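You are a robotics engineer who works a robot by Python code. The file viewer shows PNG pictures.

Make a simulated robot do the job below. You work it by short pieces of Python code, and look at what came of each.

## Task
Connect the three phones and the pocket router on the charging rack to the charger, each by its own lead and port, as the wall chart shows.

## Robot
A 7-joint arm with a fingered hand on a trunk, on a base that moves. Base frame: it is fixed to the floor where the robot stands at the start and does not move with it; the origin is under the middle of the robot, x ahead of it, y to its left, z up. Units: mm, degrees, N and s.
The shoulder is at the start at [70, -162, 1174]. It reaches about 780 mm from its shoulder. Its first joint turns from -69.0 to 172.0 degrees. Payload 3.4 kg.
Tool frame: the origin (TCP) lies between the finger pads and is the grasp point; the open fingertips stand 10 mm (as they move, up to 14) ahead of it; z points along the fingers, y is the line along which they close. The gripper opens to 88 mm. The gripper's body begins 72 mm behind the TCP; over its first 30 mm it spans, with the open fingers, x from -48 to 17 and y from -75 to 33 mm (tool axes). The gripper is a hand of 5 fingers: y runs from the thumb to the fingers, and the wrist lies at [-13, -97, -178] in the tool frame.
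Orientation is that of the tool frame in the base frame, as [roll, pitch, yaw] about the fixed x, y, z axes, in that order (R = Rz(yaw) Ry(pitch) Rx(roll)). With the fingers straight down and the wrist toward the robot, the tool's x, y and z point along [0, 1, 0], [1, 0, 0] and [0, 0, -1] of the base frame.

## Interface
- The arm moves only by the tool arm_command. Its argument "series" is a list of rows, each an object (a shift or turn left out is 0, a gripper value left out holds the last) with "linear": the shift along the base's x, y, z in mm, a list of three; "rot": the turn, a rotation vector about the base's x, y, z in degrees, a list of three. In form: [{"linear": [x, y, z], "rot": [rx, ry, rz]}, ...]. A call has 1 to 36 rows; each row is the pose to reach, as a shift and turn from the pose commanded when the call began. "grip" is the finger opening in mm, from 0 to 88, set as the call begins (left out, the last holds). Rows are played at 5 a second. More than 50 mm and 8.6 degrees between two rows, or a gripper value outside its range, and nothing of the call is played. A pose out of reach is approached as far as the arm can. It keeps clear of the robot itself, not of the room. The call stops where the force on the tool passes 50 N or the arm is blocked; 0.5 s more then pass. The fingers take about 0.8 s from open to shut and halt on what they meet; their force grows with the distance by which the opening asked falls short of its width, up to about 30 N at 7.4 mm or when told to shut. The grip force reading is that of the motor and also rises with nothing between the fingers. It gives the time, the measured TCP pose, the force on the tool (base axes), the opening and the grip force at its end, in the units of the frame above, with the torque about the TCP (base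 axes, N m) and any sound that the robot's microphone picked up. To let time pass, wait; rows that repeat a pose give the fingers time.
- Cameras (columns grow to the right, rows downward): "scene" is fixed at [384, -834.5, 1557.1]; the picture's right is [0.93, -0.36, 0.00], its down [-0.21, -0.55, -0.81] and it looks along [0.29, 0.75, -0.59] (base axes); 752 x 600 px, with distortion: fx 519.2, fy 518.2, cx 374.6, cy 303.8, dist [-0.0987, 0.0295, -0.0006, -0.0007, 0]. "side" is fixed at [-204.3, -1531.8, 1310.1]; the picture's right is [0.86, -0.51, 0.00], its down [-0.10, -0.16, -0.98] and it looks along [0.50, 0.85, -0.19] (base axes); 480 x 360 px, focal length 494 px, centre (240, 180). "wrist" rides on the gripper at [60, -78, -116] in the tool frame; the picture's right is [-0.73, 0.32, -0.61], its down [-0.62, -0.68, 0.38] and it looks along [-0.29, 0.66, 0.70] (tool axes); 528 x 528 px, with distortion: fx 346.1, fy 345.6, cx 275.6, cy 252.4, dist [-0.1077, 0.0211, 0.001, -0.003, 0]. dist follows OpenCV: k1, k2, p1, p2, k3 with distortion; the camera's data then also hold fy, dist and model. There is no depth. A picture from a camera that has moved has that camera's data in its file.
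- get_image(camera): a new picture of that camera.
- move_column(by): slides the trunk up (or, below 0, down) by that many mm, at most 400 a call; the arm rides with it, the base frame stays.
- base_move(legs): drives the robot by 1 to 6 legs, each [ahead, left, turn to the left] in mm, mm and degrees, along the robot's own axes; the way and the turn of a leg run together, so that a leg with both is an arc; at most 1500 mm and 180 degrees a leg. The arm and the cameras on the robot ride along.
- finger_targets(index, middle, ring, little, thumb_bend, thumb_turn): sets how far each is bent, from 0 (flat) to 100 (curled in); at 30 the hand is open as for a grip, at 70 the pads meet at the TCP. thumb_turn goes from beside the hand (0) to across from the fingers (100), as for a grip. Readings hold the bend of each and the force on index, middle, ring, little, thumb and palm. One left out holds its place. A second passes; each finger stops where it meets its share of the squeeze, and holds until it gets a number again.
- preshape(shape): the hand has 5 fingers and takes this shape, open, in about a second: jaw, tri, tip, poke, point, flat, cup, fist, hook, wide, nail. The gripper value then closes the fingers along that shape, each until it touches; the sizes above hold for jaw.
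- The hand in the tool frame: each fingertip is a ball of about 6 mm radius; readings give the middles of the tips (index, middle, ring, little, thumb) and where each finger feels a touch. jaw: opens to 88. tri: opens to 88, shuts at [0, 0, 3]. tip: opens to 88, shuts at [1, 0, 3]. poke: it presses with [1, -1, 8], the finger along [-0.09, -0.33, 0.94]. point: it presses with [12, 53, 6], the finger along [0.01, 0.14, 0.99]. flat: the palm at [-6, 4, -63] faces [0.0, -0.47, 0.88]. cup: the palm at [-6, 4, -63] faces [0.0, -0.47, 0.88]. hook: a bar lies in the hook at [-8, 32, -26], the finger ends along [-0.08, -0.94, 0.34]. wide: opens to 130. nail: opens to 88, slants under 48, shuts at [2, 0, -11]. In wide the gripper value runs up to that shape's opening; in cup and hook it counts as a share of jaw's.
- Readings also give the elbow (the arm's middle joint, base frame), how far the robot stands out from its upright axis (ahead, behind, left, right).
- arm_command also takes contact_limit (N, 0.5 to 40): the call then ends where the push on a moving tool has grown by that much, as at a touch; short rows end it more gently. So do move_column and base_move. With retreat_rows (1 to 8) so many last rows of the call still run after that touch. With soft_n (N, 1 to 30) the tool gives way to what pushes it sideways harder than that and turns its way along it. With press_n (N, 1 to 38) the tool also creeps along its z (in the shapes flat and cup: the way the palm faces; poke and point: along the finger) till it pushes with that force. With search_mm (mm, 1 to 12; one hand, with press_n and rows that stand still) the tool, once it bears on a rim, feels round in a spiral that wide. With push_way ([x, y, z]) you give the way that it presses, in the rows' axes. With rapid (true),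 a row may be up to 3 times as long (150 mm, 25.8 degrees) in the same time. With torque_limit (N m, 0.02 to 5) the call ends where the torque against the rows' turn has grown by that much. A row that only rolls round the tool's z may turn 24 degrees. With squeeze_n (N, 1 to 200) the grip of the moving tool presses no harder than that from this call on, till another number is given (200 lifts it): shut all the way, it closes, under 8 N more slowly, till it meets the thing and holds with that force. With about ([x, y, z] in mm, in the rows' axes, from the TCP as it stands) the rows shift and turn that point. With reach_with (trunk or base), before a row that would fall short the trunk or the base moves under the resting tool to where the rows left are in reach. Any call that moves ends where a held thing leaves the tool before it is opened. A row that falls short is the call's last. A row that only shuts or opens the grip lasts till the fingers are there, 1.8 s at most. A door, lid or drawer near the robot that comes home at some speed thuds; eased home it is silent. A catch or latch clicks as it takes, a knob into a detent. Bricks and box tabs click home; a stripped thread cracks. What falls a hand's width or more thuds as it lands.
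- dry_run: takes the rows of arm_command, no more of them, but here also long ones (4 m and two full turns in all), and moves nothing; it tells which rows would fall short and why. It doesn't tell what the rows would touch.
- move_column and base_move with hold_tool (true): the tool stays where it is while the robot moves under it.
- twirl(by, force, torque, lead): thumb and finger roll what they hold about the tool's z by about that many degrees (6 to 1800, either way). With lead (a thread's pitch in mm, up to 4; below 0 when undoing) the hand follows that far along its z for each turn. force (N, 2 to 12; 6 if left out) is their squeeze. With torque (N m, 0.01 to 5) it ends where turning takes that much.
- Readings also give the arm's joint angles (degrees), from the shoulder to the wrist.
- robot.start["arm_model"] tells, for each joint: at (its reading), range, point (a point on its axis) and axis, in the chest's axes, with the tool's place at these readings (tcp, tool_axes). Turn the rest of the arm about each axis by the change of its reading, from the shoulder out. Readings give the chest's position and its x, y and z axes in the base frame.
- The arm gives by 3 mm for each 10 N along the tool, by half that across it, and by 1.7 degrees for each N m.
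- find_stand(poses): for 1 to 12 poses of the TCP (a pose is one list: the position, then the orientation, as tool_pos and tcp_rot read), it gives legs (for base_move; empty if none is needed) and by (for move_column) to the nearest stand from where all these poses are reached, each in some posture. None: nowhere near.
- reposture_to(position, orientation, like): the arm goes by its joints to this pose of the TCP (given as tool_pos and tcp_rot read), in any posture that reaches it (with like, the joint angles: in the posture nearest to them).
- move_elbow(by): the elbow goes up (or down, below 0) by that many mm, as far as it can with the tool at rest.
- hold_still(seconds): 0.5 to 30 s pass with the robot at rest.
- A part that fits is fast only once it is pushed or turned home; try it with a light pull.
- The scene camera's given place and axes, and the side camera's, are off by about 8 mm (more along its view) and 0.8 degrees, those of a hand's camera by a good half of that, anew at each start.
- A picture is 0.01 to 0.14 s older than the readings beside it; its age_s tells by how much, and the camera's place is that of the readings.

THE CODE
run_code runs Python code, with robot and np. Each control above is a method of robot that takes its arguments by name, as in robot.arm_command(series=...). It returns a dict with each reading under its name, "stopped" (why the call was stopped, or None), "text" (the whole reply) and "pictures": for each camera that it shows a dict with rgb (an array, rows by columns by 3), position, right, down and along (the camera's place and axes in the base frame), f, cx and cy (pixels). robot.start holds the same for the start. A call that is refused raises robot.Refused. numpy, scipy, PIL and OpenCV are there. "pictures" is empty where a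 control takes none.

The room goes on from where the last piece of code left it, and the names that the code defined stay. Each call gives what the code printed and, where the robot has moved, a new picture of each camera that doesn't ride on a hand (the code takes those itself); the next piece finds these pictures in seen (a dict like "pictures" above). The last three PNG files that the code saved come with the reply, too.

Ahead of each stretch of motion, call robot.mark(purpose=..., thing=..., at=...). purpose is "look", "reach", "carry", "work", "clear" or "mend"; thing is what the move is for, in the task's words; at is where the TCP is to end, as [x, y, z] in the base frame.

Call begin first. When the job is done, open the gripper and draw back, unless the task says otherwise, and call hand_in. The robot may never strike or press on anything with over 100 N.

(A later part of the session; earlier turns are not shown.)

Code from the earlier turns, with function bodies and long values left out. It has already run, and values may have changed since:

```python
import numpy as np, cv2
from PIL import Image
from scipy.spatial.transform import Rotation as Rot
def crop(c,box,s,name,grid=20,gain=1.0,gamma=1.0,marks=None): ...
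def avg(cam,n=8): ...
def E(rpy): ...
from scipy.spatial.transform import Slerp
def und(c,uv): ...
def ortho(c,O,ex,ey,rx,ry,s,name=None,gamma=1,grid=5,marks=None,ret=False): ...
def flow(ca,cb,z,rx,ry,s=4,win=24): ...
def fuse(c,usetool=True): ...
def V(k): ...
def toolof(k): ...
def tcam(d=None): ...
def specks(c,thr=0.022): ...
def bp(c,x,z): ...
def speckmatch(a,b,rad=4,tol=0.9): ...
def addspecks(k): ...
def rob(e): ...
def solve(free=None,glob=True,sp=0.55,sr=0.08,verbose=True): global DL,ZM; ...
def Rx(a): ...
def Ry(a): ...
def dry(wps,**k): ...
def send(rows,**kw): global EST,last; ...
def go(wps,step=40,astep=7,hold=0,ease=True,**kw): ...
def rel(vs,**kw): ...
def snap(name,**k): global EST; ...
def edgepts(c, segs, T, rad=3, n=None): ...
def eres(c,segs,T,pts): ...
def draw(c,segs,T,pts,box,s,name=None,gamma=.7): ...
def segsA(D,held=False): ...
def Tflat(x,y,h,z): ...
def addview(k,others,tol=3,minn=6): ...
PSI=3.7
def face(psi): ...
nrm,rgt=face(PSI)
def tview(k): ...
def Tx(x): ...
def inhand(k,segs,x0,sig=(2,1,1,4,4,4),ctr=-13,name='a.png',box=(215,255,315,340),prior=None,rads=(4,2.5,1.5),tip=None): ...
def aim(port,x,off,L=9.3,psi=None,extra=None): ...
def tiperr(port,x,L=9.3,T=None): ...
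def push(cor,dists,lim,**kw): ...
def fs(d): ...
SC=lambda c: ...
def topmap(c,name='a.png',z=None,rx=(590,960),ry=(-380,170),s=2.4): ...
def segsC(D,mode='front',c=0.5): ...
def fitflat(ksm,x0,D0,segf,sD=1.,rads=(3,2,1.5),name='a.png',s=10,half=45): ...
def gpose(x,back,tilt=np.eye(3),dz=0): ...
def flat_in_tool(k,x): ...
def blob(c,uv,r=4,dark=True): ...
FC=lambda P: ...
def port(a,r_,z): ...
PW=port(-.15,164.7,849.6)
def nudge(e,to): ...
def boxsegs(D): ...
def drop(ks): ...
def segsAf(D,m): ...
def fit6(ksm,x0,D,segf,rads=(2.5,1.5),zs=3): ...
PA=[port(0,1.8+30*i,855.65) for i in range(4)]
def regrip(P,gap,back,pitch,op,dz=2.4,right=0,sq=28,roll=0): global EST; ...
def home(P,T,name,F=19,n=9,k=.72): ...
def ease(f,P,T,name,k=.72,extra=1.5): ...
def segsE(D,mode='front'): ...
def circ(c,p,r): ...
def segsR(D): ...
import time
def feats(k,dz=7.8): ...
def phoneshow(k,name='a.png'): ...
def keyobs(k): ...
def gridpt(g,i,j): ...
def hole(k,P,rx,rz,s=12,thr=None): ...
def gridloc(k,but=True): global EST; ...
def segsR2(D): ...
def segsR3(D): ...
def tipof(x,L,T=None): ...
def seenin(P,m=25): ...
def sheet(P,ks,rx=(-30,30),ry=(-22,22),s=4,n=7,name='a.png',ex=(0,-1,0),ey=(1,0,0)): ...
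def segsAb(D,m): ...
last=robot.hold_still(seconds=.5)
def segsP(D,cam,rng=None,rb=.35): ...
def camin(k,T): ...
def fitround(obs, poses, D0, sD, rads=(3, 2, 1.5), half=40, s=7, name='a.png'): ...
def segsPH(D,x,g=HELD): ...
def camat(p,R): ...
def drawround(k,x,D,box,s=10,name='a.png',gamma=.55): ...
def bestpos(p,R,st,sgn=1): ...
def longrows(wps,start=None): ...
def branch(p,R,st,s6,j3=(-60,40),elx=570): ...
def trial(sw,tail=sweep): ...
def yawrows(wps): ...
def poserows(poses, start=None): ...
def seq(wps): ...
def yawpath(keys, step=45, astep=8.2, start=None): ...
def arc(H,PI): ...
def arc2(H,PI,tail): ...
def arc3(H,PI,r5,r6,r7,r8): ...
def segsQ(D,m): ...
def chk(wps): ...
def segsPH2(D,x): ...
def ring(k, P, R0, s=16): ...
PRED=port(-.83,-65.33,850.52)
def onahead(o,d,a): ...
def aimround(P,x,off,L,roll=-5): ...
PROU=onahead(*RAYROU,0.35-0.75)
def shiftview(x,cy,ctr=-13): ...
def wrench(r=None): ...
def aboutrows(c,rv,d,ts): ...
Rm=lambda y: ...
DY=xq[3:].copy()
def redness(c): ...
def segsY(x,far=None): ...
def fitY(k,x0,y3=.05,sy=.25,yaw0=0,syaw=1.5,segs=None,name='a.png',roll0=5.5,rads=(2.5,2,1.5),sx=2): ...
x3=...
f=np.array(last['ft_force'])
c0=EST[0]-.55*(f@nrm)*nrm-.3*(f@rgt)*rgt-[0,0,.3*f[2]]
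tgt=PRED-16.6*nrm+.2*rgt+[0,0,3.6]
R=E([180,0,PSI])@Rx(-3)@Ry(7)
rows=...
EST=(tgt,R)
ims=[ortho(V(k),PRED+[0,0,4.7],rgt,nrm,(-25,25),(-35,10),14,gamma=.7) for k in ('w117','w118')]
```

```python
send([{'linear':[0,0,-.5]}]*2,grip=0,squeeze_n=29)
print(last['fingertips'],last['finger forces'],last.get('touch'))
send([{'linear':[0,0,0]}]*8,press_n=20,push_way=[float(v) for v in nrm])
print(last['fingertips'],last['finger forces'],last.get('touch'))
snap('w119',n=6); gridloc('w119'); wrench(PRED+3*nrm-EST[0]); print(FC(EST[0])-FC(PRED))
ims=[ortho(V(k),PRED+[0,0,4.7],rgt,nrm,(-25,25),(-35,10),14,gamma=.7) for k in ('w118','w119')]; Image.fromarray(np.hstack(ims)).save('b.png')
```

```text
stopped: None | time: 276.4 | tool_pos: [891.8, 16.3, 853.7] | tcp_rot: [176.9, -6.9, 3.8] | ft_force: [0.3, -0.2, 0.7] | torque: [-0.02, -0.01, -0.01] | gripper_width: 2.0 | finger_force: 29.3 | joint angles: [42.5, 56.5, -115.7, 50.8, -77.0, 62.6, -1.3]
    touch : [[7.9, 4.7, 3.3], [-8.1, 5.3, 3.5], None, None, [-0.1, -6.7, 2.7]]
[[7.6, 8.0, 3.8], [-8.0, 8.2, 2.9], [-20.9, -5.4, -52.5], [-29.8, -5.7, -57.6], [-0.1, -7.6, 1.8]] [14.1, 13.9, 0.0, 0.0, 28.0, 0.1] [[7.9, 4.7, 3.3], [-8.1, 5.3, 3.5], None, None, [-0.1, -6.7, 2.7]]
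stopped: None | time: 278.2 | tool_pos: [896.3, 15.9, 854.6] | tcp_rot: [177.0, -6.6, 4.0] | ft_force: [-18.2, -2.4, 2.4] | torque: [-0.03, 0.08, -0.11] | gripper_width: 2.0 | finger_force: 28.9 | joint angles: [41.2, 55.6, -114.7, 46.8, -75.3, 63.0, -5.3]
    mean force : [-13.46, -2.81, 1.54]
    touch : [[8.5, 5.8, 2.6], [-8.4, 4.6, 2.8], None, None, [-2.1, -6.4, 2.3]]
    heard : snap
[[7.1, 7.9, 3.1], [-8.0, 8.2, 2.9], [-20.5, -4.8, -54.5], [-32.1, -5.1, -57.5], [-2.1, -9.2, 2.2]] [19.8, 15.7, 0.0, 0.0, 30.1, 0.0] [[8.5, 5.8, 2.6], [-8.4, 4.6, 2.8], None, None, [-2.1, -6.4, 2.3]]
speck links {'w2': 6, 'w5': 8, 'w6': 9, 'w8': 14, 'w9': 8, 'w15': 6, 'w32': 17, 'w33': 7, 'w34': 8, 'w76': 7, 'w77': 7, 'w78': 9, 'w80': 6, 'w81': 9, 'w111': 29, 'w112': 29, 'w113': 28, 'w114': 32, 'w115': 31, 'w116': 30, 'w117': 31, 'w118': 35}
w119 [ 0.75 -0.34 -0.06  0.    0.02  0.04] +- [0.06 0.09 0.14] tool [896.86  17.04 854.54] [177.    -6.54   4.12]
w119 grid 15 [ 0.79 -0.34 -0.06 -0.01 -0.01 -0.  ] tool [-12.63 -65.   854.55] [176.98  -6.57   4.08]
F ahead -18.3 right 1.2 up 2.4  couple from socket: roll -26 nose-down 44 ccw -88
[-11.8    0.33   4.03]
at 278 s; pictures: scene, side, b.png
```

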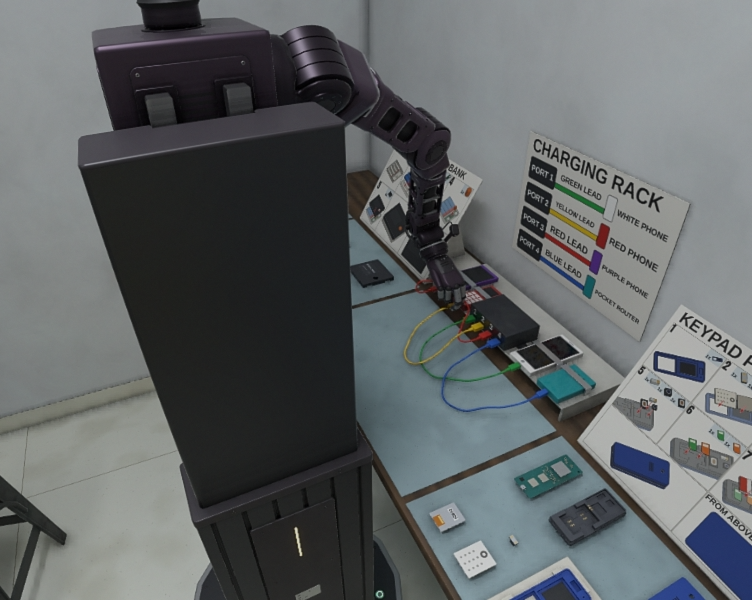

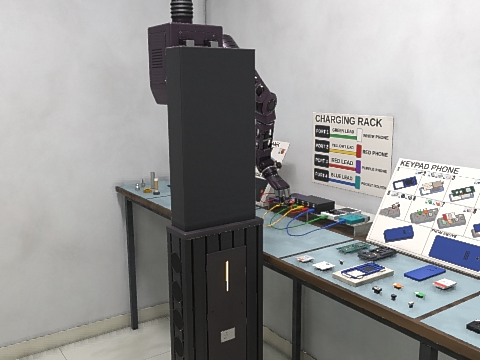

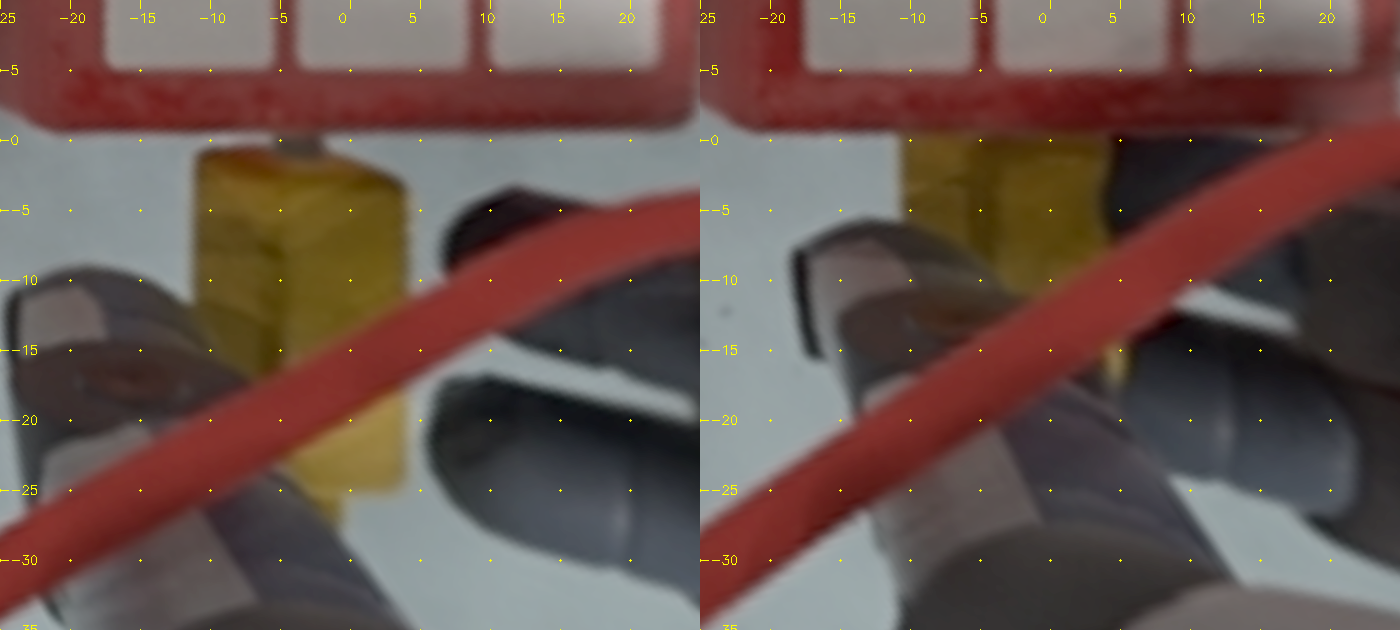

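```python
robot.mark(purpose='clear',thing='yellow lead, pin plug',at=[float(v) for v in EST[0]-34*nrm+[0,0,46]])
rel([-4*nrm+.2*rgt,-8*nrm+.4*rgt,-9.3*nrm+.5*rgt])
print(last['finger forces'])
if -np.dot(last['ft_force'],nrm)<8:
    u=np.array([0,0,1.])
    rel([-1.5*nrm,-3*nrm+1*u,-6*nrm+6*u,-16*nrm+16*u,-28*nrm+30*u+4*rgt,-32*nrm+46*u+12*rgt],grip=19)
    time.sleep(.5); snap('w120',n=8); gridloc('w120'); print(FC(EST[0]),FC(V('w120')['position']))
    ortho(V('w120'),PRED+[0,0,4.7],rgt,nrm,(-100,100),(-60,10),7,'b.png',gamma=.7,grid=10)
    crop(V('w120'),(0,0,528,528),2,'a.png',gamma=.7)
    S=SC(avg('scene',8)); crop(S,(390,260,530,370),7,'c.png',gamma=.7)
```

```text
stopped: None | time: 279.0 | tool_pos: [896.0, 16.0, 855.2] | tcp_rot: [177.1, -7.0, 4.2] | ft_force: [-5.7, -0.9, 2.2] | torque: [-0.03, 0.02, -0.04] | gripper_width: 1.9 | finger_force: 29.1 | joint angles: [42.0, 56.3, -115.3, 49.4, -76.7, 62.6, -2.9]
    touch : [[8.0, 5.1, 3.1], [-8.5, 4.8, 2.5], None, None, [-1.5, -6.2, 3.0]]
[15.1, 15.1, 0.0, 0.0, 29.9, 0.0]
stopped: None | time: 280.8 | tool_pos: [866.7, 2.0, 901.4] | tcp_rot: [177.2, -7.2, 4.3] | ft_force: [0.0, -0.4, -0.5] | torque: [-0.01, -0.01, -0.06] | gripper_width: 20.8 | finger_force: 0.0 | joint angles: [51.6, 67.9, -118.4, 75.9, -87.9, 64.9, 13.7]
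speck links {'w2': 6, 'w3': 8, 'w5': 7, 'w6': 9, 'w8': 36, 'w9': 16, 'w10': 12, 'w15': 12, 'w28': 12, 'w29': 11, 'w32': 40, 'w33': 9, 'w34': 10, 'w65': 26, 'w76': 8, 'w77': 8, 'w78': 12, 'w81': 12, 'w82': 7, 'w84': 6, 'w100': 6, 'w109': 6, 'w110': 8, 'w111': 39, 'w112': 37, 'w113': 33, 'w114': 33, 'w115': 28, 'w116': 26, 'w117': 31, 'w118': 35, 'w119': 32}
w120 [-0.02 -2.66  0.06  0.02  0.09  0.06] +- [0.06 0.09 0.09] tool [866.86   2.85 900.95] [177.13  -7.14   4.36]
w120 grid 15 [ 0.33 -1.32  1.26 -0.08  0.02 -0.48] tool [-43.73 -54.31 902.25] [177.02  -7.21   3.84]
[-43.73 -54.31 902.25] [   2.32 -139.97 1013.7 ]
at 281 s; pictures: scene, side, b.png, a.png, c.png
```

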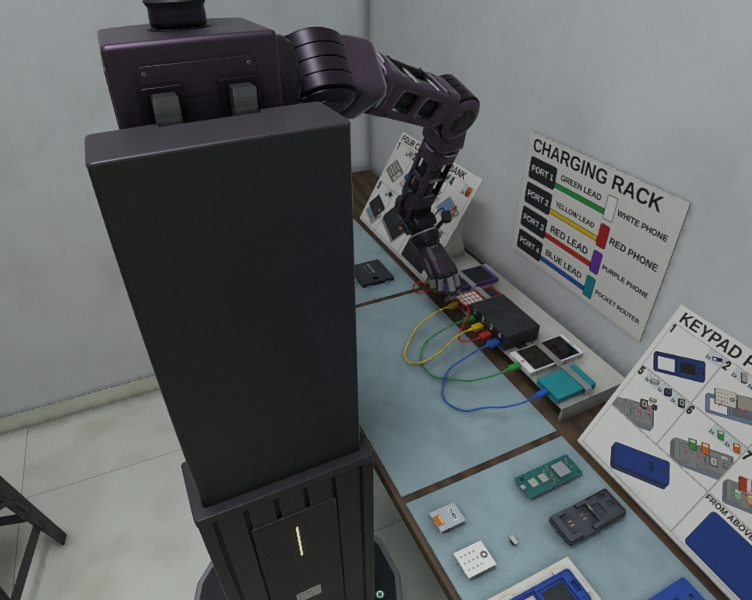

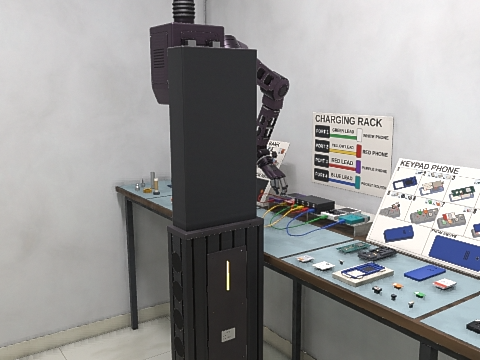

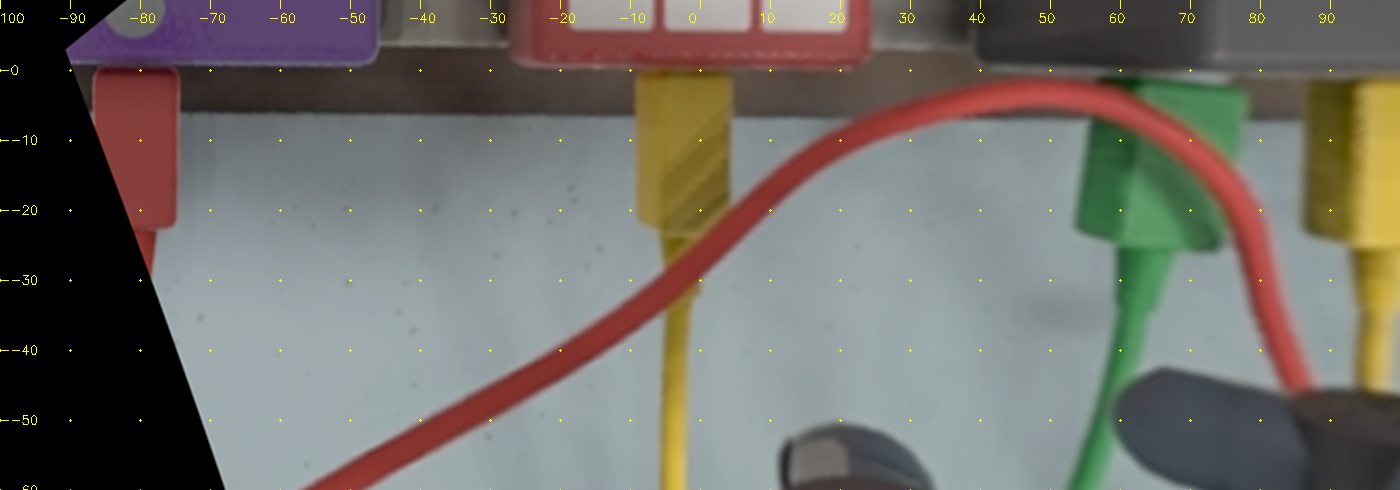

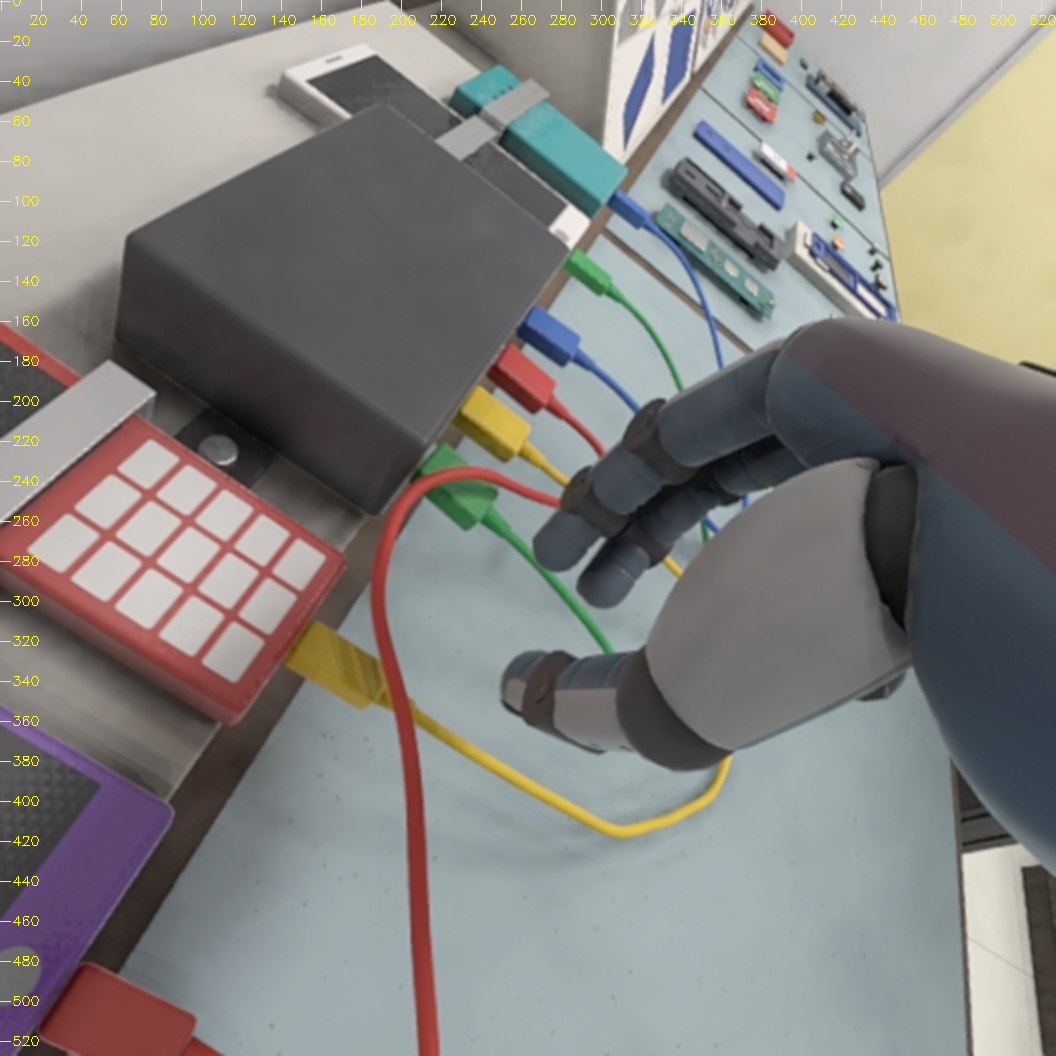

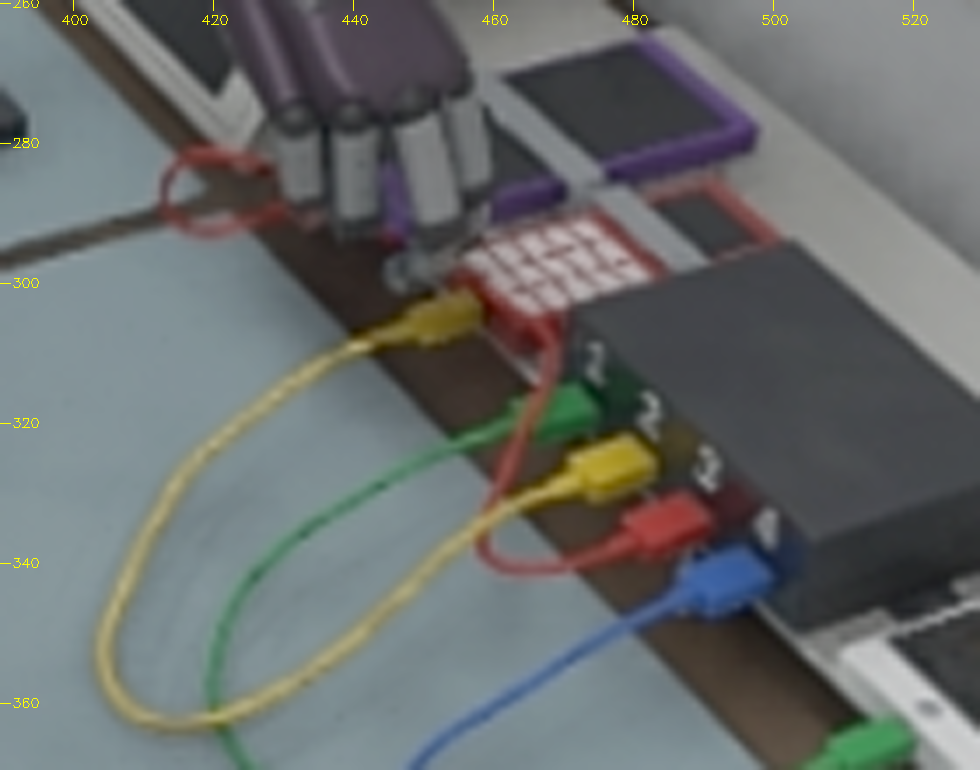

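```python
drop(['w120']); snap('w120',n=8); print(FC(EST[0]))
ortho(V('w120'),PA[0]+[0,0,4.3],rgt,nrm,(-25,110),(-50,6),10,'a.png',gamma=.7)
Rg=E([180,0,-9])@Rx(-3)@Ry(5); tipT=np.array([7,6.3,3.2])
tipW=port(-33.5,-11.8,856.0); pg=tipW-Rg@tipT; print(FC(pg))
wps=[(port(-48,-32,888),E([180,0,-3])@Rx(-3)@Ry(6)),(pg-3*nrm-2*rgt+[0,0,9],Rg),(pg,Rg)]
if 'every row is in reach' in dry(wps,step=16)['text']:
    robot.mark(purpose='mend',thing='green lead, charger plug: press it flat in port 1 again',at=[float(v) for v in pg+4*nrm])
    go(wps,step=16,hold=1,grip=0.5,squeeze_n=6)
    print(last['fingertips'],last['finger forces'],last.get('touch'))
    snap('w121',n=6); print(FC(EST[0]),FC(EST[0]+EST[1]@last['fingertips'][0]))
    ortho(V('w121'),PA[0]+[0,0,4.3],rgt,nrm,(-35,45),(-55,6),13,'b.png',gamma=.7)
```

```text
speck links {'w2': 6, 'w3': 8, 'w5': 7, 'w6': 9, 'w8': 36, 'w9': 16, 'w10': 12, 'w15': 13, 'w28': 12, 'w29': 11, 'w32': 40, 'w33': 9, 'w34': 10, 'w65': 26, 'w76': 9, 'w77': 9, 'w78': 12, 'w80': 7, 'w81': 13, 'w82': 7, 'w84': 6, 'w100': 6, 'w109': 8, 'w110': 10, 'w111': 40, 'w112': 39, 'w113': 35, 'w114': 35, 'w115': 30, 'w116': 27, 'w117': 32, 'w118': 37, 'w119': 35}
w120 [ 0.02 -2.63  0.01  0.01  0.1   0.06] +- [0.06 0.09 0.09] tool [866.88   2.86 900.92] [177.12  -7.13   4.36]
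[-43.51 -52.8  900.92]
[-39.16 -19.66 858.24]
5 rows: every row is in reach
stopped: None | time: 282.4 | tool_pos: [872.4, -31.6, 855.9] | tcp_rot: [176.9, -4.7, -8.8] | ft_force: [-0.1, 0.6, 1.6] | torque: [-0.01, -0.02, -0.02] | gripper_width: 0.0 | finger_force: 6.1 | joint angles: [39.0, 62.5, -114.0, 58.9, -69.6, 59.4, 4.0]
[[7.7, 2.3, 2.4], [-8.2, 1.1, 2.9], [-20.6, -5.8, -47.9], [-30.5, -6.9, -53.6], [-0.2, -3.7, 1.9]] [0.1, 0.0, 0.0, 0.0, 0.0, 0.0] None
speck links {'w2': 7, 'w6': 6, 'w8': 25, 'w9': 14, 'w15': 7, 'w32': 19, 'w33': 8, 'w34': 8, 'w65': 10, 'w76': 8, 'w77': 10, 'w78': 10, 'w80': 7, 'w81': 13, 'w82': 9, 'w83': 8, 'w84': 6, 'w108': 6, 'w109': 8, 'w110': 11, 'w111': 29, 'w112': 25, 'w113': 26, 'w114': 26, 'w115': 23, 'w116': 23, 'w117': 26, 'w118': 25, 'w119': 23, 'w120': 35}
w121 [-0.05  0.29  0.5   0.05  0.04 -0.  ] +- [0.04 0.07 0.1 ] tool [872.87 -30.74 856.75] [176.9   -4.64  -8.78]
[-39.69 -18.88 856.75] [-32.54 -14.81 855.11]
at 282 s; pictures: scene, side, a.png, b.png
```

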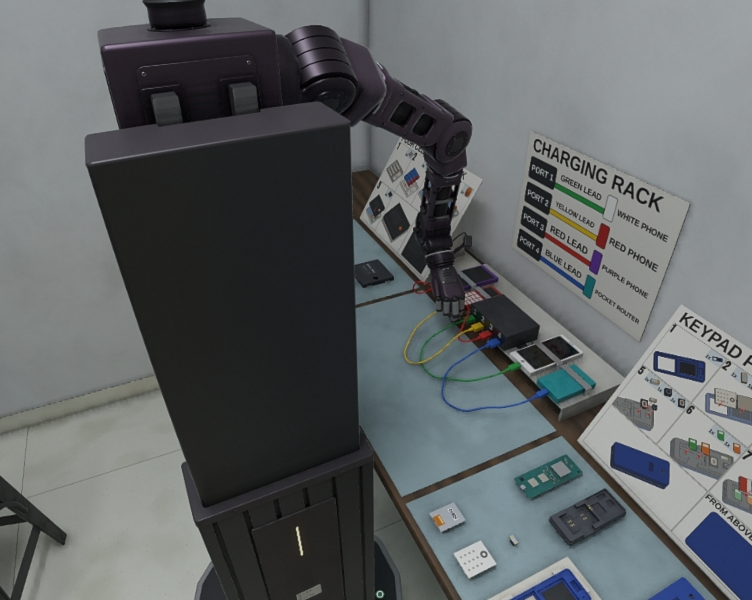

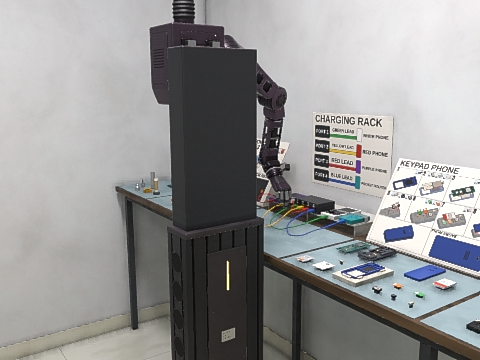

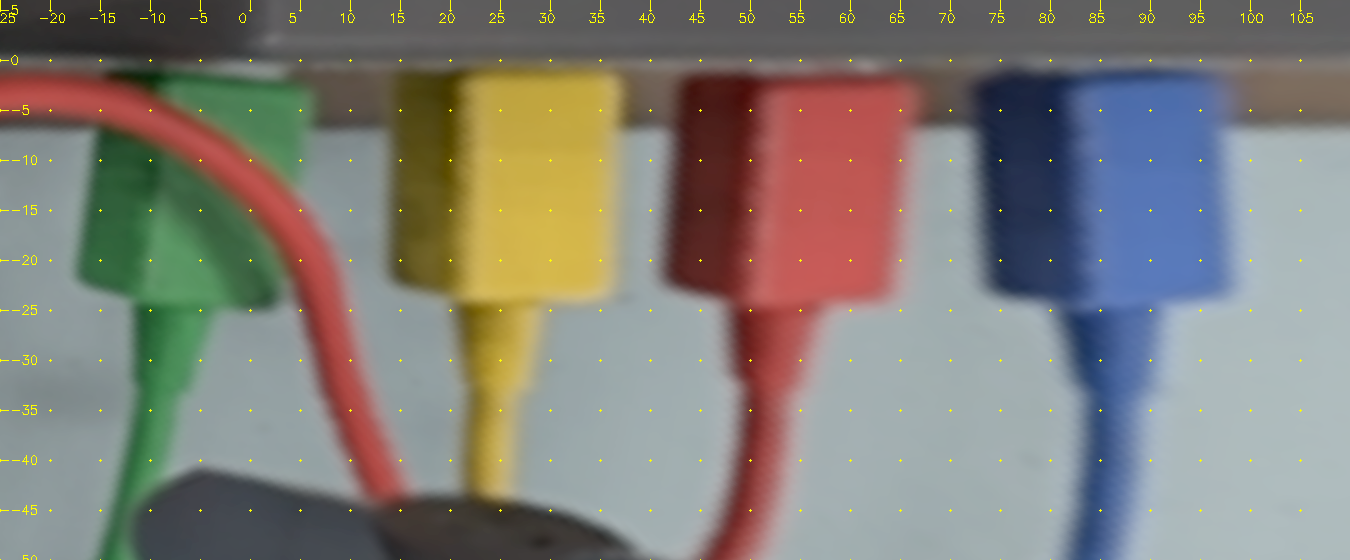

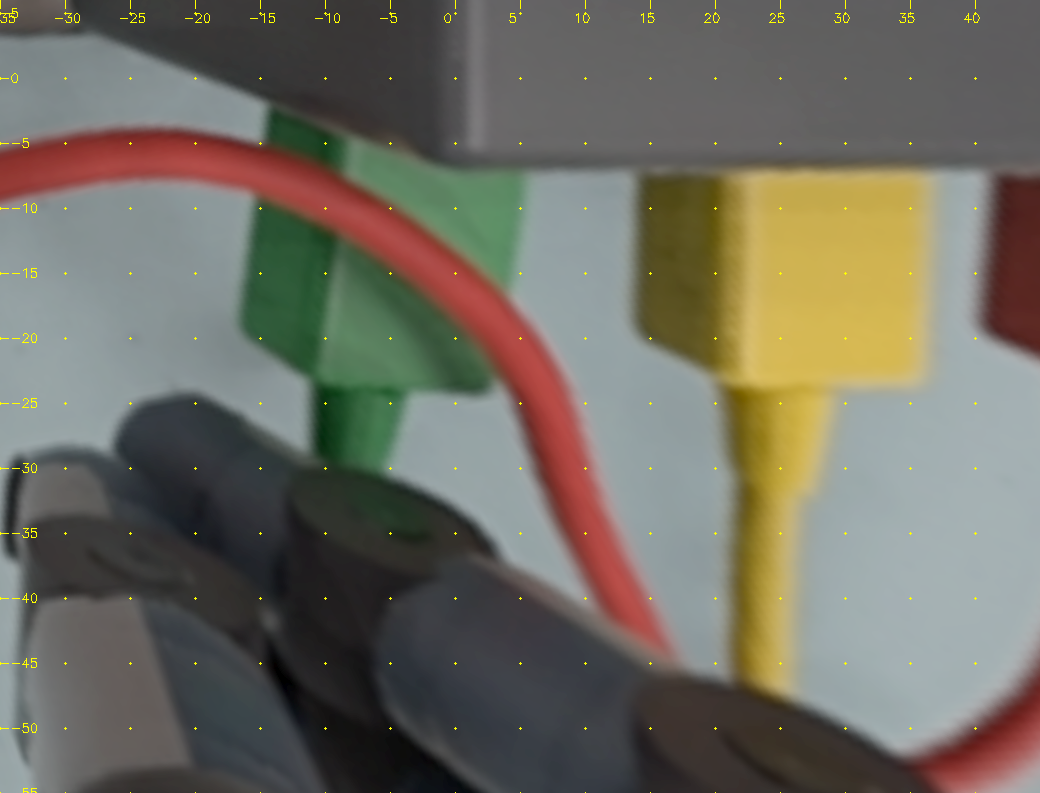

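```python
rel([3.4*rgt+[0,0,1.0]+.3*nrm,3.6*rgt+[0,0,1.0]+1.3*nrm])
a=np.radians(14); way=np.cos(a)*nrm+np.sin(a)*rgt
send([{'linear':[0,0,0]}]*7,press_n=15,push_way=[float(v) for v in way])
print(last['fingertips'],last['finger forces'],last.get('touch')); wrench(PA[0]-EST[0])
snap('w122',n=6); print(FC(EST[0]),FC(EST[0]+EST[1]@last['fingertips'][0]))
ims=[ortho(V(k),PA[0]+[0,0,4.3],rgt,nrm,(-30,40),(-45,6),10,gamma=.7) for k in ('w121','w122')]; Image.fromarray(np.hstack(ims)).save('b.png')
```

```text
stopped: None | time: 283.4 | tool_pos: [873.9, -34.7, 857.7] | tcp_rot: [176.9, -4.7, -8.8] | ft_force: [-0.7, 0.5, 0.0] | torque: [0.0, 0.03, 0.03] | gripper_width: 0.0 | finger_force: 6.1 | joint angles: [38.8, 62.9, -114.0, 59.2, -69.7, 59.1, 3.9]
stopped: None | time: 284.9 | tool_pos: [879.2, -37.3, 857.1] | tcp_rot: [176.9, -4.2, -9.0] | ft_force: [-15.7, 1.0, 1.4] | torque: [0.01, 0.0, -0.08] | gripper_width: 0.0 | finger_force: 6.1 | joint angles: [37.4, 62.4, -113.1, 56.0, -67.7, 59.8, 0.4]
    mean force : [-10.63, 0.97, 1.21]
    touch : [[9.5, 4.1, 3.2], None, None, None, None]
[[5.3, 0.7, 3.5], [-6.9, 0.5, 2.7], [-20.2, -4.0, -55.6], [-31.3, -3.5, -58.5], [-0.4, -5.0, 1.7]] [19.6, 0.0, 0.1, 0.0, 0.0, 0.0] [[9.5, 4.1, 3.2], None, None, None, None]
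F ahead -15.6 right -2.0 up 1.4  couple from socket: roll 21 nose-down 24 ccw 76
speck links {'w3': 7, 'w5': 9, 'w6': 11, 'w8': 24, 'w9': 17, 'w10': 12, 'w15': 10, 'w28': 10, 'w29': 10, 'w32': 15, 'w33': 8, 'w34': 9, 'w65': 6, 'w76': 6, 'w77': 7, 'w78': 7, 'w81': 9, 'w82': 7, 'w83': 7, 'w109': 6, 'w110': 8, 'w111': 26, 'w112': 25, 'w113': 25, 'w114': 23, 'w115': 22, 'w116': 21, 'w117': 22, 'w118': 23, 'w119': 21, 'w120': 28, 'w121': 41}
w122 [-1.03 -0.73  0.    0.03  0.01  0.01] +- [0.04 0.08 0.11] tool [879.75 -34.83 857.93] [176.82  -4.23  -8.95]
[-33.09 -14.36 857.93] [-27.88 -12.27 854.87]
at 285 s; pictures: scene, side, b.png
```

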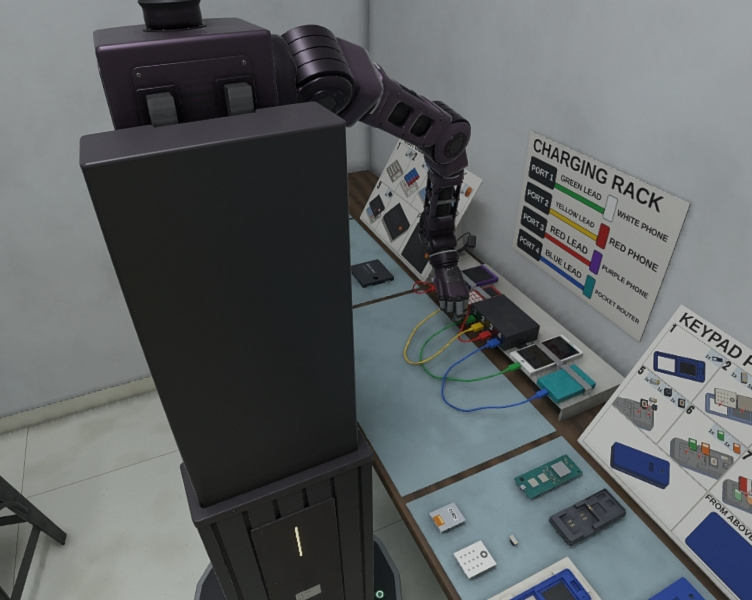

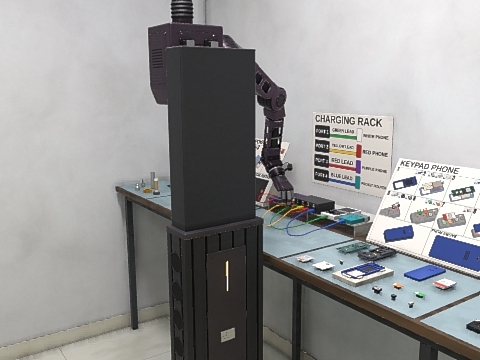

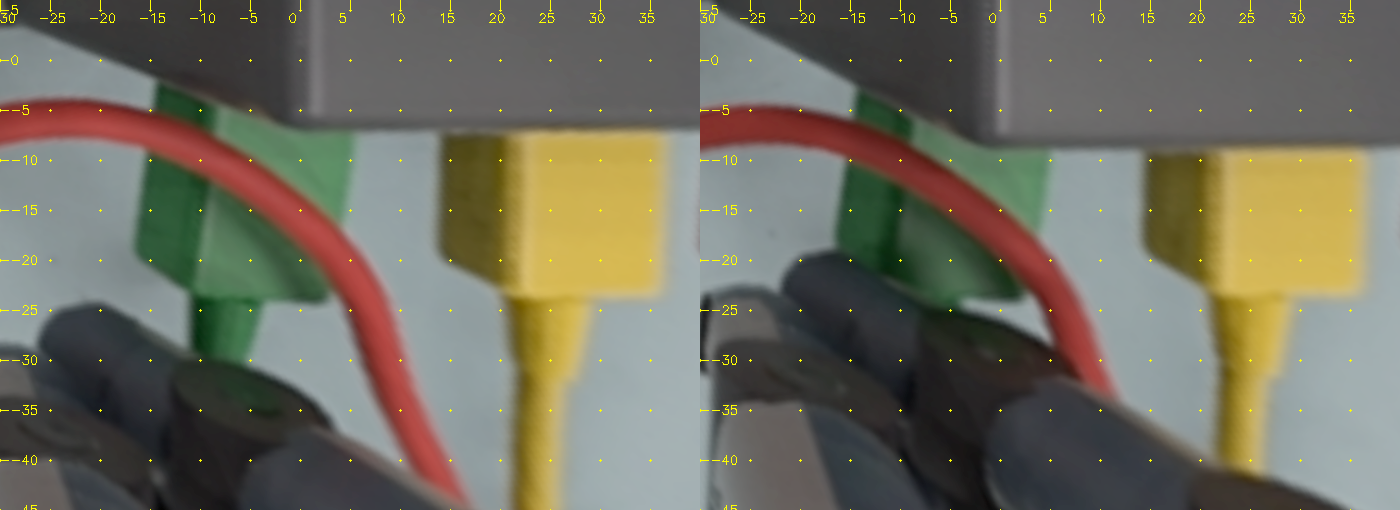

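```python
rows=[{'linear':[float(v) for v in t*4.5*rgt]} for t in (.25,.5,.75,1,1)]
send(rows,press_n=14,push_way=[float(v) for v in nrm])
print(last['fingertips'],last['finger forces'],last.get('touch')); wrench(PA[0]-EST[0])
snap('w123',n=6); print(FC(EST[0]),FC(EST[0]+EST[1]@last['fingertips'][0]))
ims=[ortho(V(k),PA[0]+[0,0,4.3],rgt,nrm,(-30,40),(-45,6),10,gamma=.7) for k in ('w122','w123')]; Image.fromarray(np.hstack(ims)).save('b.png')
```

```text
stopped: None | time: 286.1 | tool_pos: [878.8, -40.0, 857.1] | tcp_rot: [177.0, -4.2, -8.8] | ft_force: [-14.3, 2.7, 0.1] | torque: [0.0, 0.08, -0.05] | gripper_width: 0.0 | finger_force: 5.7 | joint angles: [37.2, 63.0, -113.2, 57.2, -68.1, 59.0, 0.8]
    touch : [[7.8, 0.4, 4.1], None, None, None, None]
[[6.0, -0.3, 3.1], [-6.9, 0.5, 2.7], [-20.2, -4.0, -55.6], [-31.3, -3.5, -58.5], [-1.3, -5.1, 2.0]] [19.2, 0.1, 0.0, 0.1, 0.0, 0.0] [[7.8, 0.4, 4.1], None, None, None, None]
F ahead -14.1 right -3.6 up 0.1  couple from socket: roll -4 nose-down 63 ccw -8
speck links {'w3': 7, 'w5': 8, 'w6': 10, 'w8': 23, 'w9': 15, 'w10': 12, 'w15': 11, 'w28': 11, 'w29': 11, 'w32': 15, 'w33': 7, 'w34': 10, 'w65': 7, 'w76': 7, 'w77': 8, 'w78': 8, 'w80': 6, 'w81': 10, 'w82': 6, 'w84': 6, 'w109': 8, 'w110': 10, 'w111': 23, 'w112': 22, 'w113': 22, 'w114': 22, 'w115': 20, 'w116': 19, 'w117': 22, 'w118': 22, 'w119': 22, 'w120': 30, 'w121': 41, 'w122': 40}
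w123 [ 0.27  0.37  0.18 -0.01  0.06  0.01] +- [0.04 0.06 0.1 ] tool [879.71 -38.52 857.64] [176.88  -4.11  -8.78]
[-33.37 -10.67 857.64] [-27.28  -9.46 854.96]
at 286 s; pictures: scene, side, b.png
```

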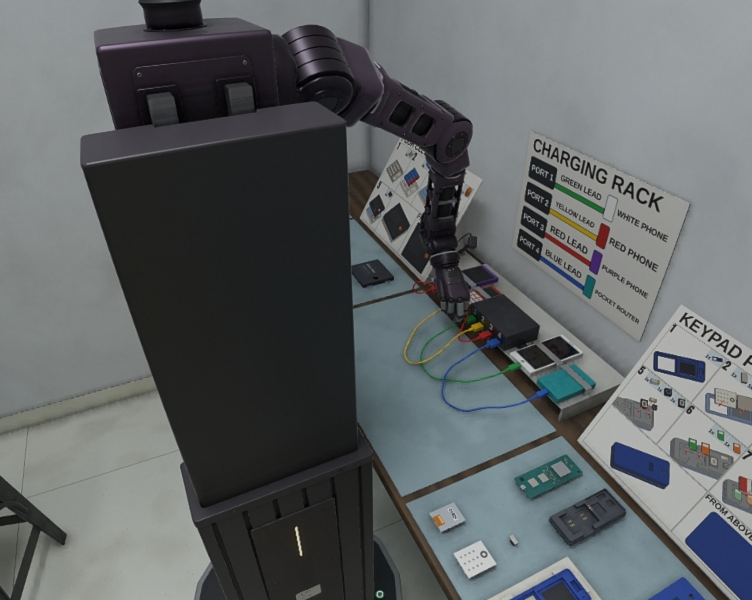

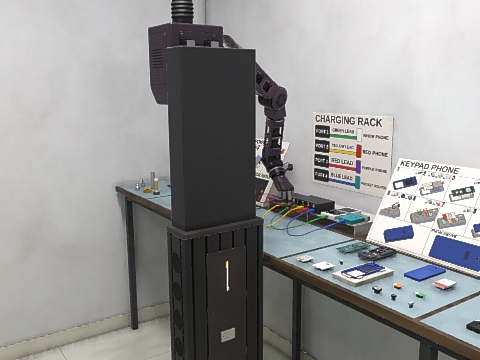

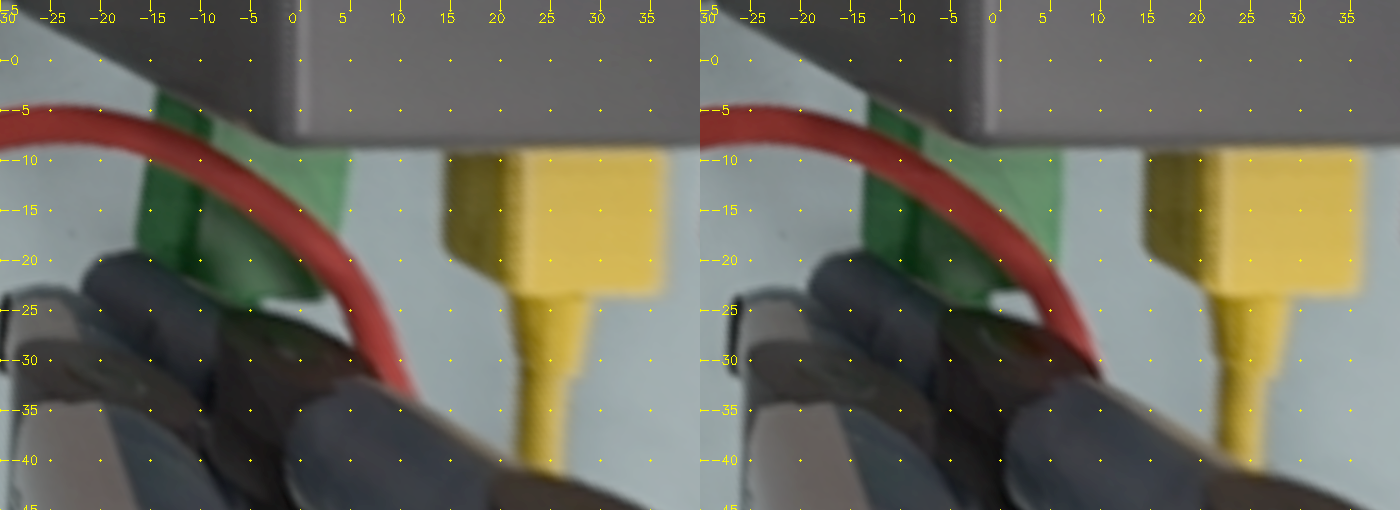

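```python
u=np.array([0,0,1.])
robot.mark(purpose='clear',thing='green lead, charger plug',at=[float(v) for v in port(-140,-30,965)])
tgt=(port(-47,-20,912),E([180,0,2])@Rx(-3)@Ry(7)); c0=EST[0]+7.5*nrm+1.5*rgt
rows=[{'linear':[float(v) for v in a]} for a in (-5*nrm-1*rgt,-11*nrm-3*rgt,-16*nrm-6*rgt+5*u)]
sl=Slerp([0,1],Rot.from_matrix([EST[1],tgt[1]])); pa=c0-16*nrm-6*rgt+5*u
rows+=poserows([(pa+(tgt[0]-pa)*t,sl(t).as_matrix()) for t in (.3,.7,1)],start=(c0,EST[1]))
send(rows); EST=tgt
time.sleep(.5); snap('w124',n=10); print(FC(EST[0]),FC(V('w124')['position']))
a1=ortho(V('w124'),PA[0]+[0,0,4.3],rgt,nrm,(-25,110),(-45,6),10,gamma=.7)
ims=[ortho(V('w124'),P+[0,0,T],rgt,nrm,(-22,23),(-40,6),10,gamma=.7) for P,T in ((PRED,4.7),(PW,3),(PROU+[0,0,-1.3],4.7))]
Image.fromarray(np.vstack([a1,np.hstack(ims)])).save('b.png')
crop(V('w124'),(0,0,528,528),2,'a.png',gamma=.7)
```

```text
stopped: None | time: 288.0 | tool_pos: [865.3, -34.4, 913.1] | tcp_rot: [177.4, -7.5, 2.0] | ft_force: [-0.2, 0.3, -0.6] | torque: [0.04, 0.03, 0.0] | gripper_width: 0.0 | finger_force: 6.0 | joint angles: [50.0, 73.7, -117.9, 84.3, -91.5, 63.2, 19.2]
speck links {'w3': 6, 'w5': 8, 'w6': 10, 'w8': 37, 'w9': 26, 'w10': 11, 'w15': 15, 'w28': 10, 'w29': 12, 'w32': 21, 'w33': 6, 'w34': 6, 'w35': 9, 'w36': 10, 'w37': 8, 'w38': 8, 'w39': 6, 'w44': 6, 'w65': 21, 'w76': 9, 'w77': 10, 'w78': 12, 'w80': 6, 'w81': 12, 'w82': 6, 'w84': 8, 'w97': 6, 'w99': 10, 'w100': 13, 'w107': 11, 'w108': 8, 'w109': 8, 'w110': 9, 'w111': 26, 'w112': 17, 'w113': 18, 'w114': 22, 'w115': 18, 'w116': 15, 'w117': 17, 'w118': 22, 'w119': 20, 'w120': 40, 'w121': 33, 'w122': 30, 'w123': 29}
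w124 [ 0.27  0.32 -0.33 -0.01  0.    0.03] +- [0.05 0.07 0.08] tool [865.4  -32.61 912.61] [177.35  -7.54   2.09]
[-47.27 -17.5  912.61] [   0.65 -101.12 1024.81]
at 288 s; pictures: scene, side, b.png, a.png
```

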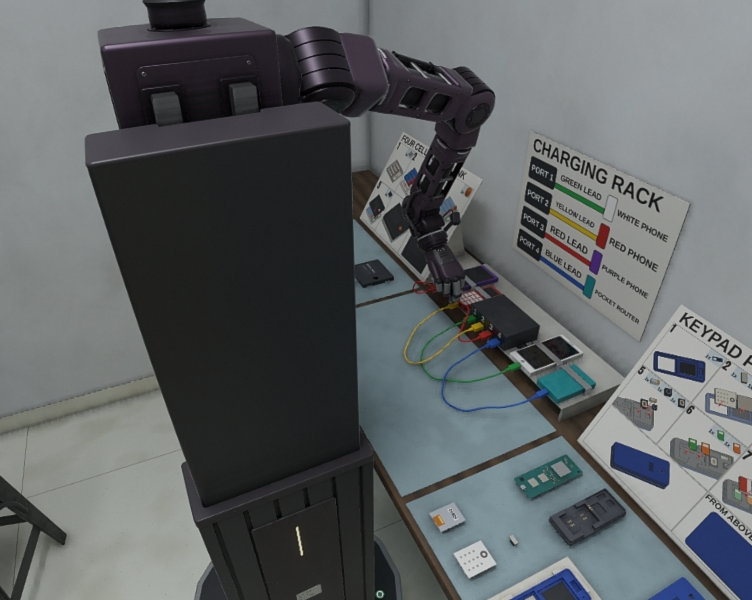

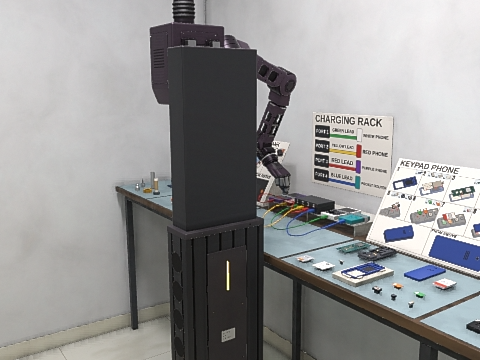

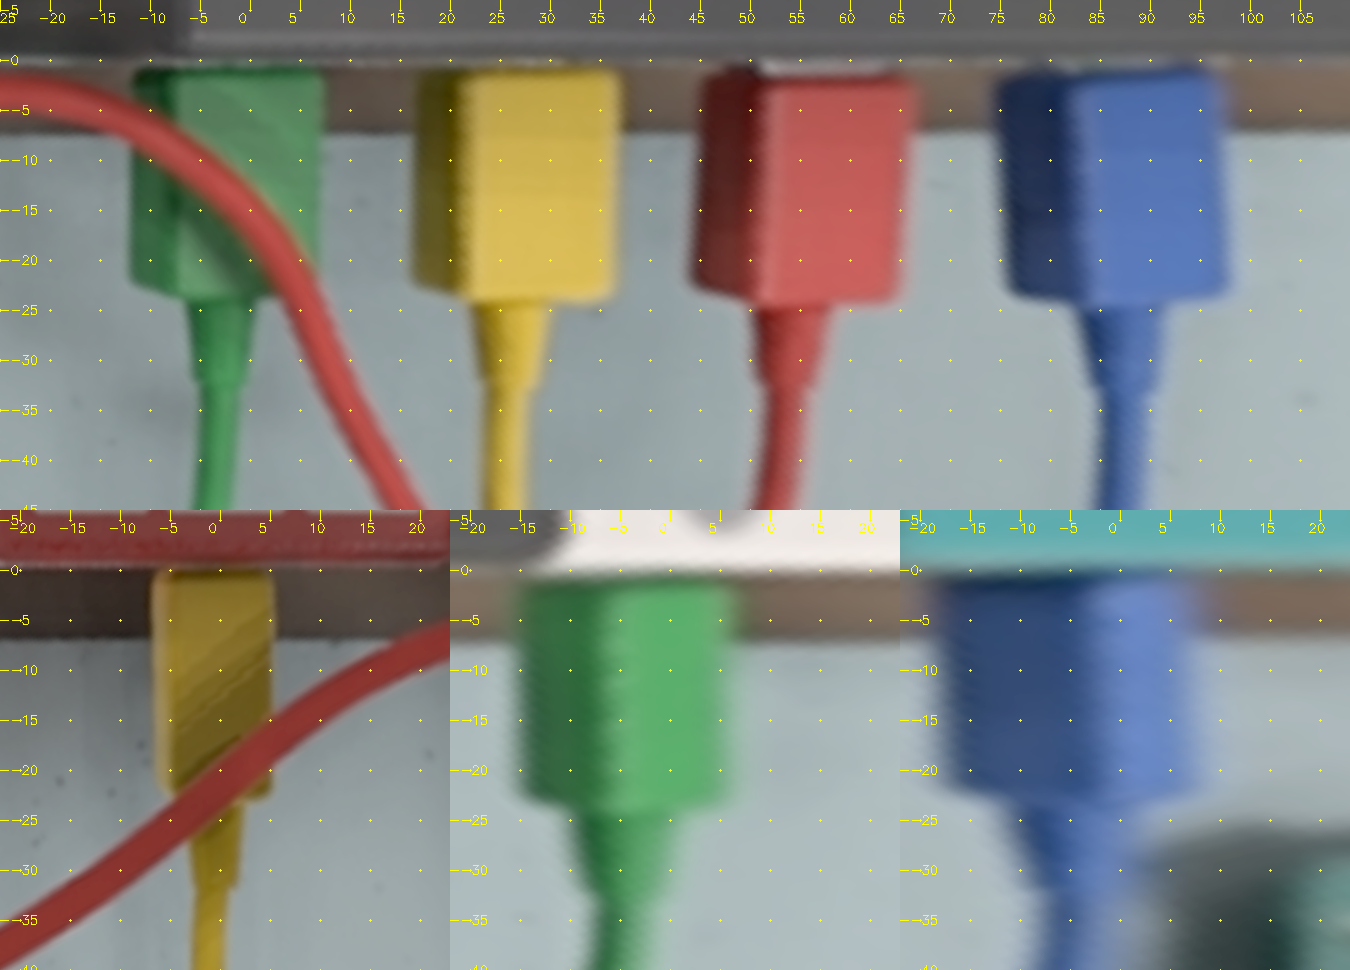

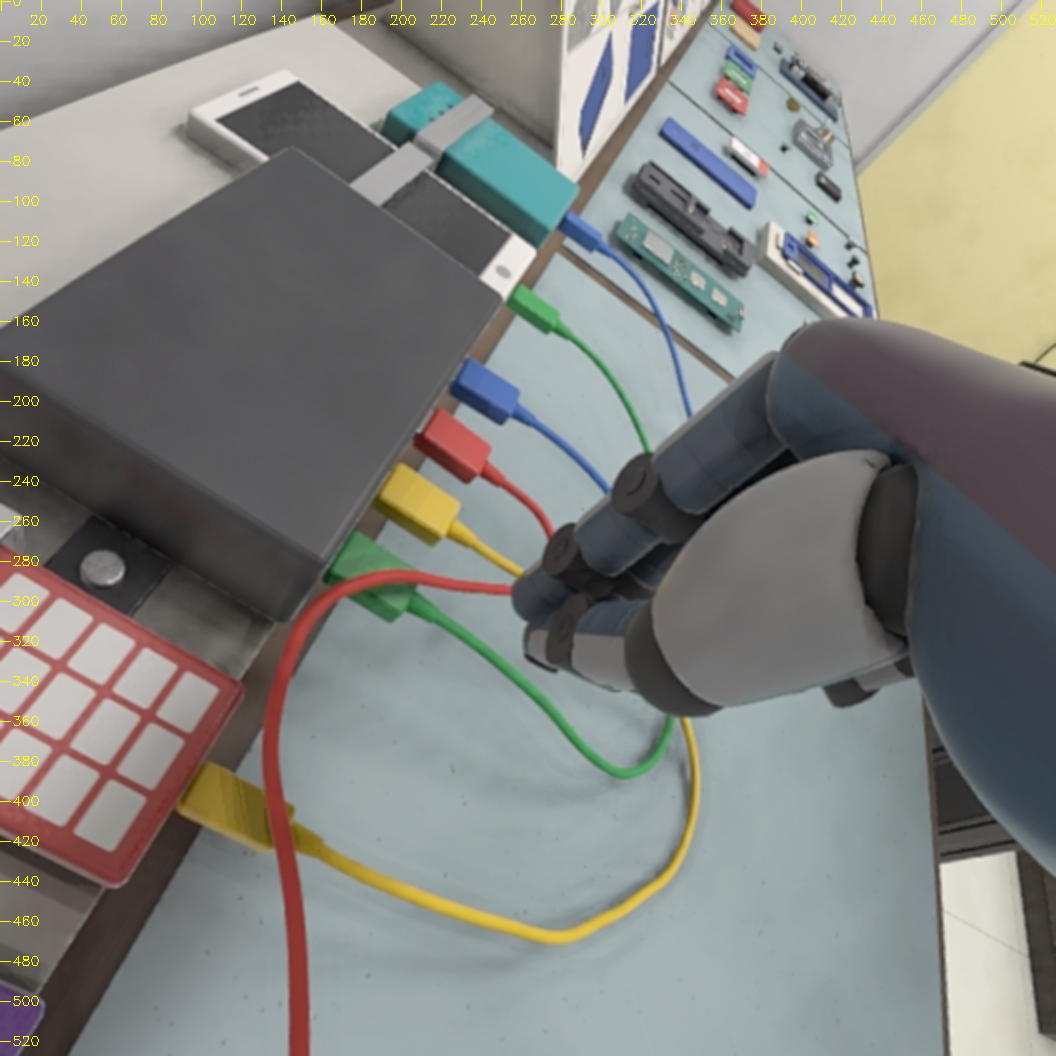

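```python
wps=[(port(-85,-22,945),E([180,0,2])@Rx(-2)@Ry(5)),(port(-150,-25,985),E([180,0,2])@Ry(3))]
if chk(wps):
    robot.mark(purpose='clear',thing='charging rack',at=[float(v) for v in wps[-1][0]])
    go(wps,step=32,grip=80,squeeze_n=200)
    time.sleep(1.0)
    S=avg('scene',12); crop(S,(380,110,720,440),3,'a.png',gamma=.75,grid=0)
    W_=avg('wrist',8); crop(W_,(0,0,528,528),2,'b.png',gamma=.7,grid=0)
    s0=robot.start['pictures']['scene']['rgb']
    Image.fromarray(np.hstack([s0[120:,340:],S['rgb'][120:,340:]])).resize((1648,960),Image.BICUBIC).save('c.png')
```

```text
3 None
stopped: None | time: 289.6 | tool_pos: [765.5, -32.6, 983.1] | tcp_rot: [179.9, -3.5, 2.0] | ft_force: [-0.7, -0.1, 0.5] | torque: [0.01, 0.03, -0.01] | gripper_width: 79.9 | finger_force: 0.1 | joint angles: [57.1, 82.1, -112.8, 114.5, -98.3, 73.5, 38.2]
at 290 s; pictures: scene, side, a.png, b.png, c.png
```

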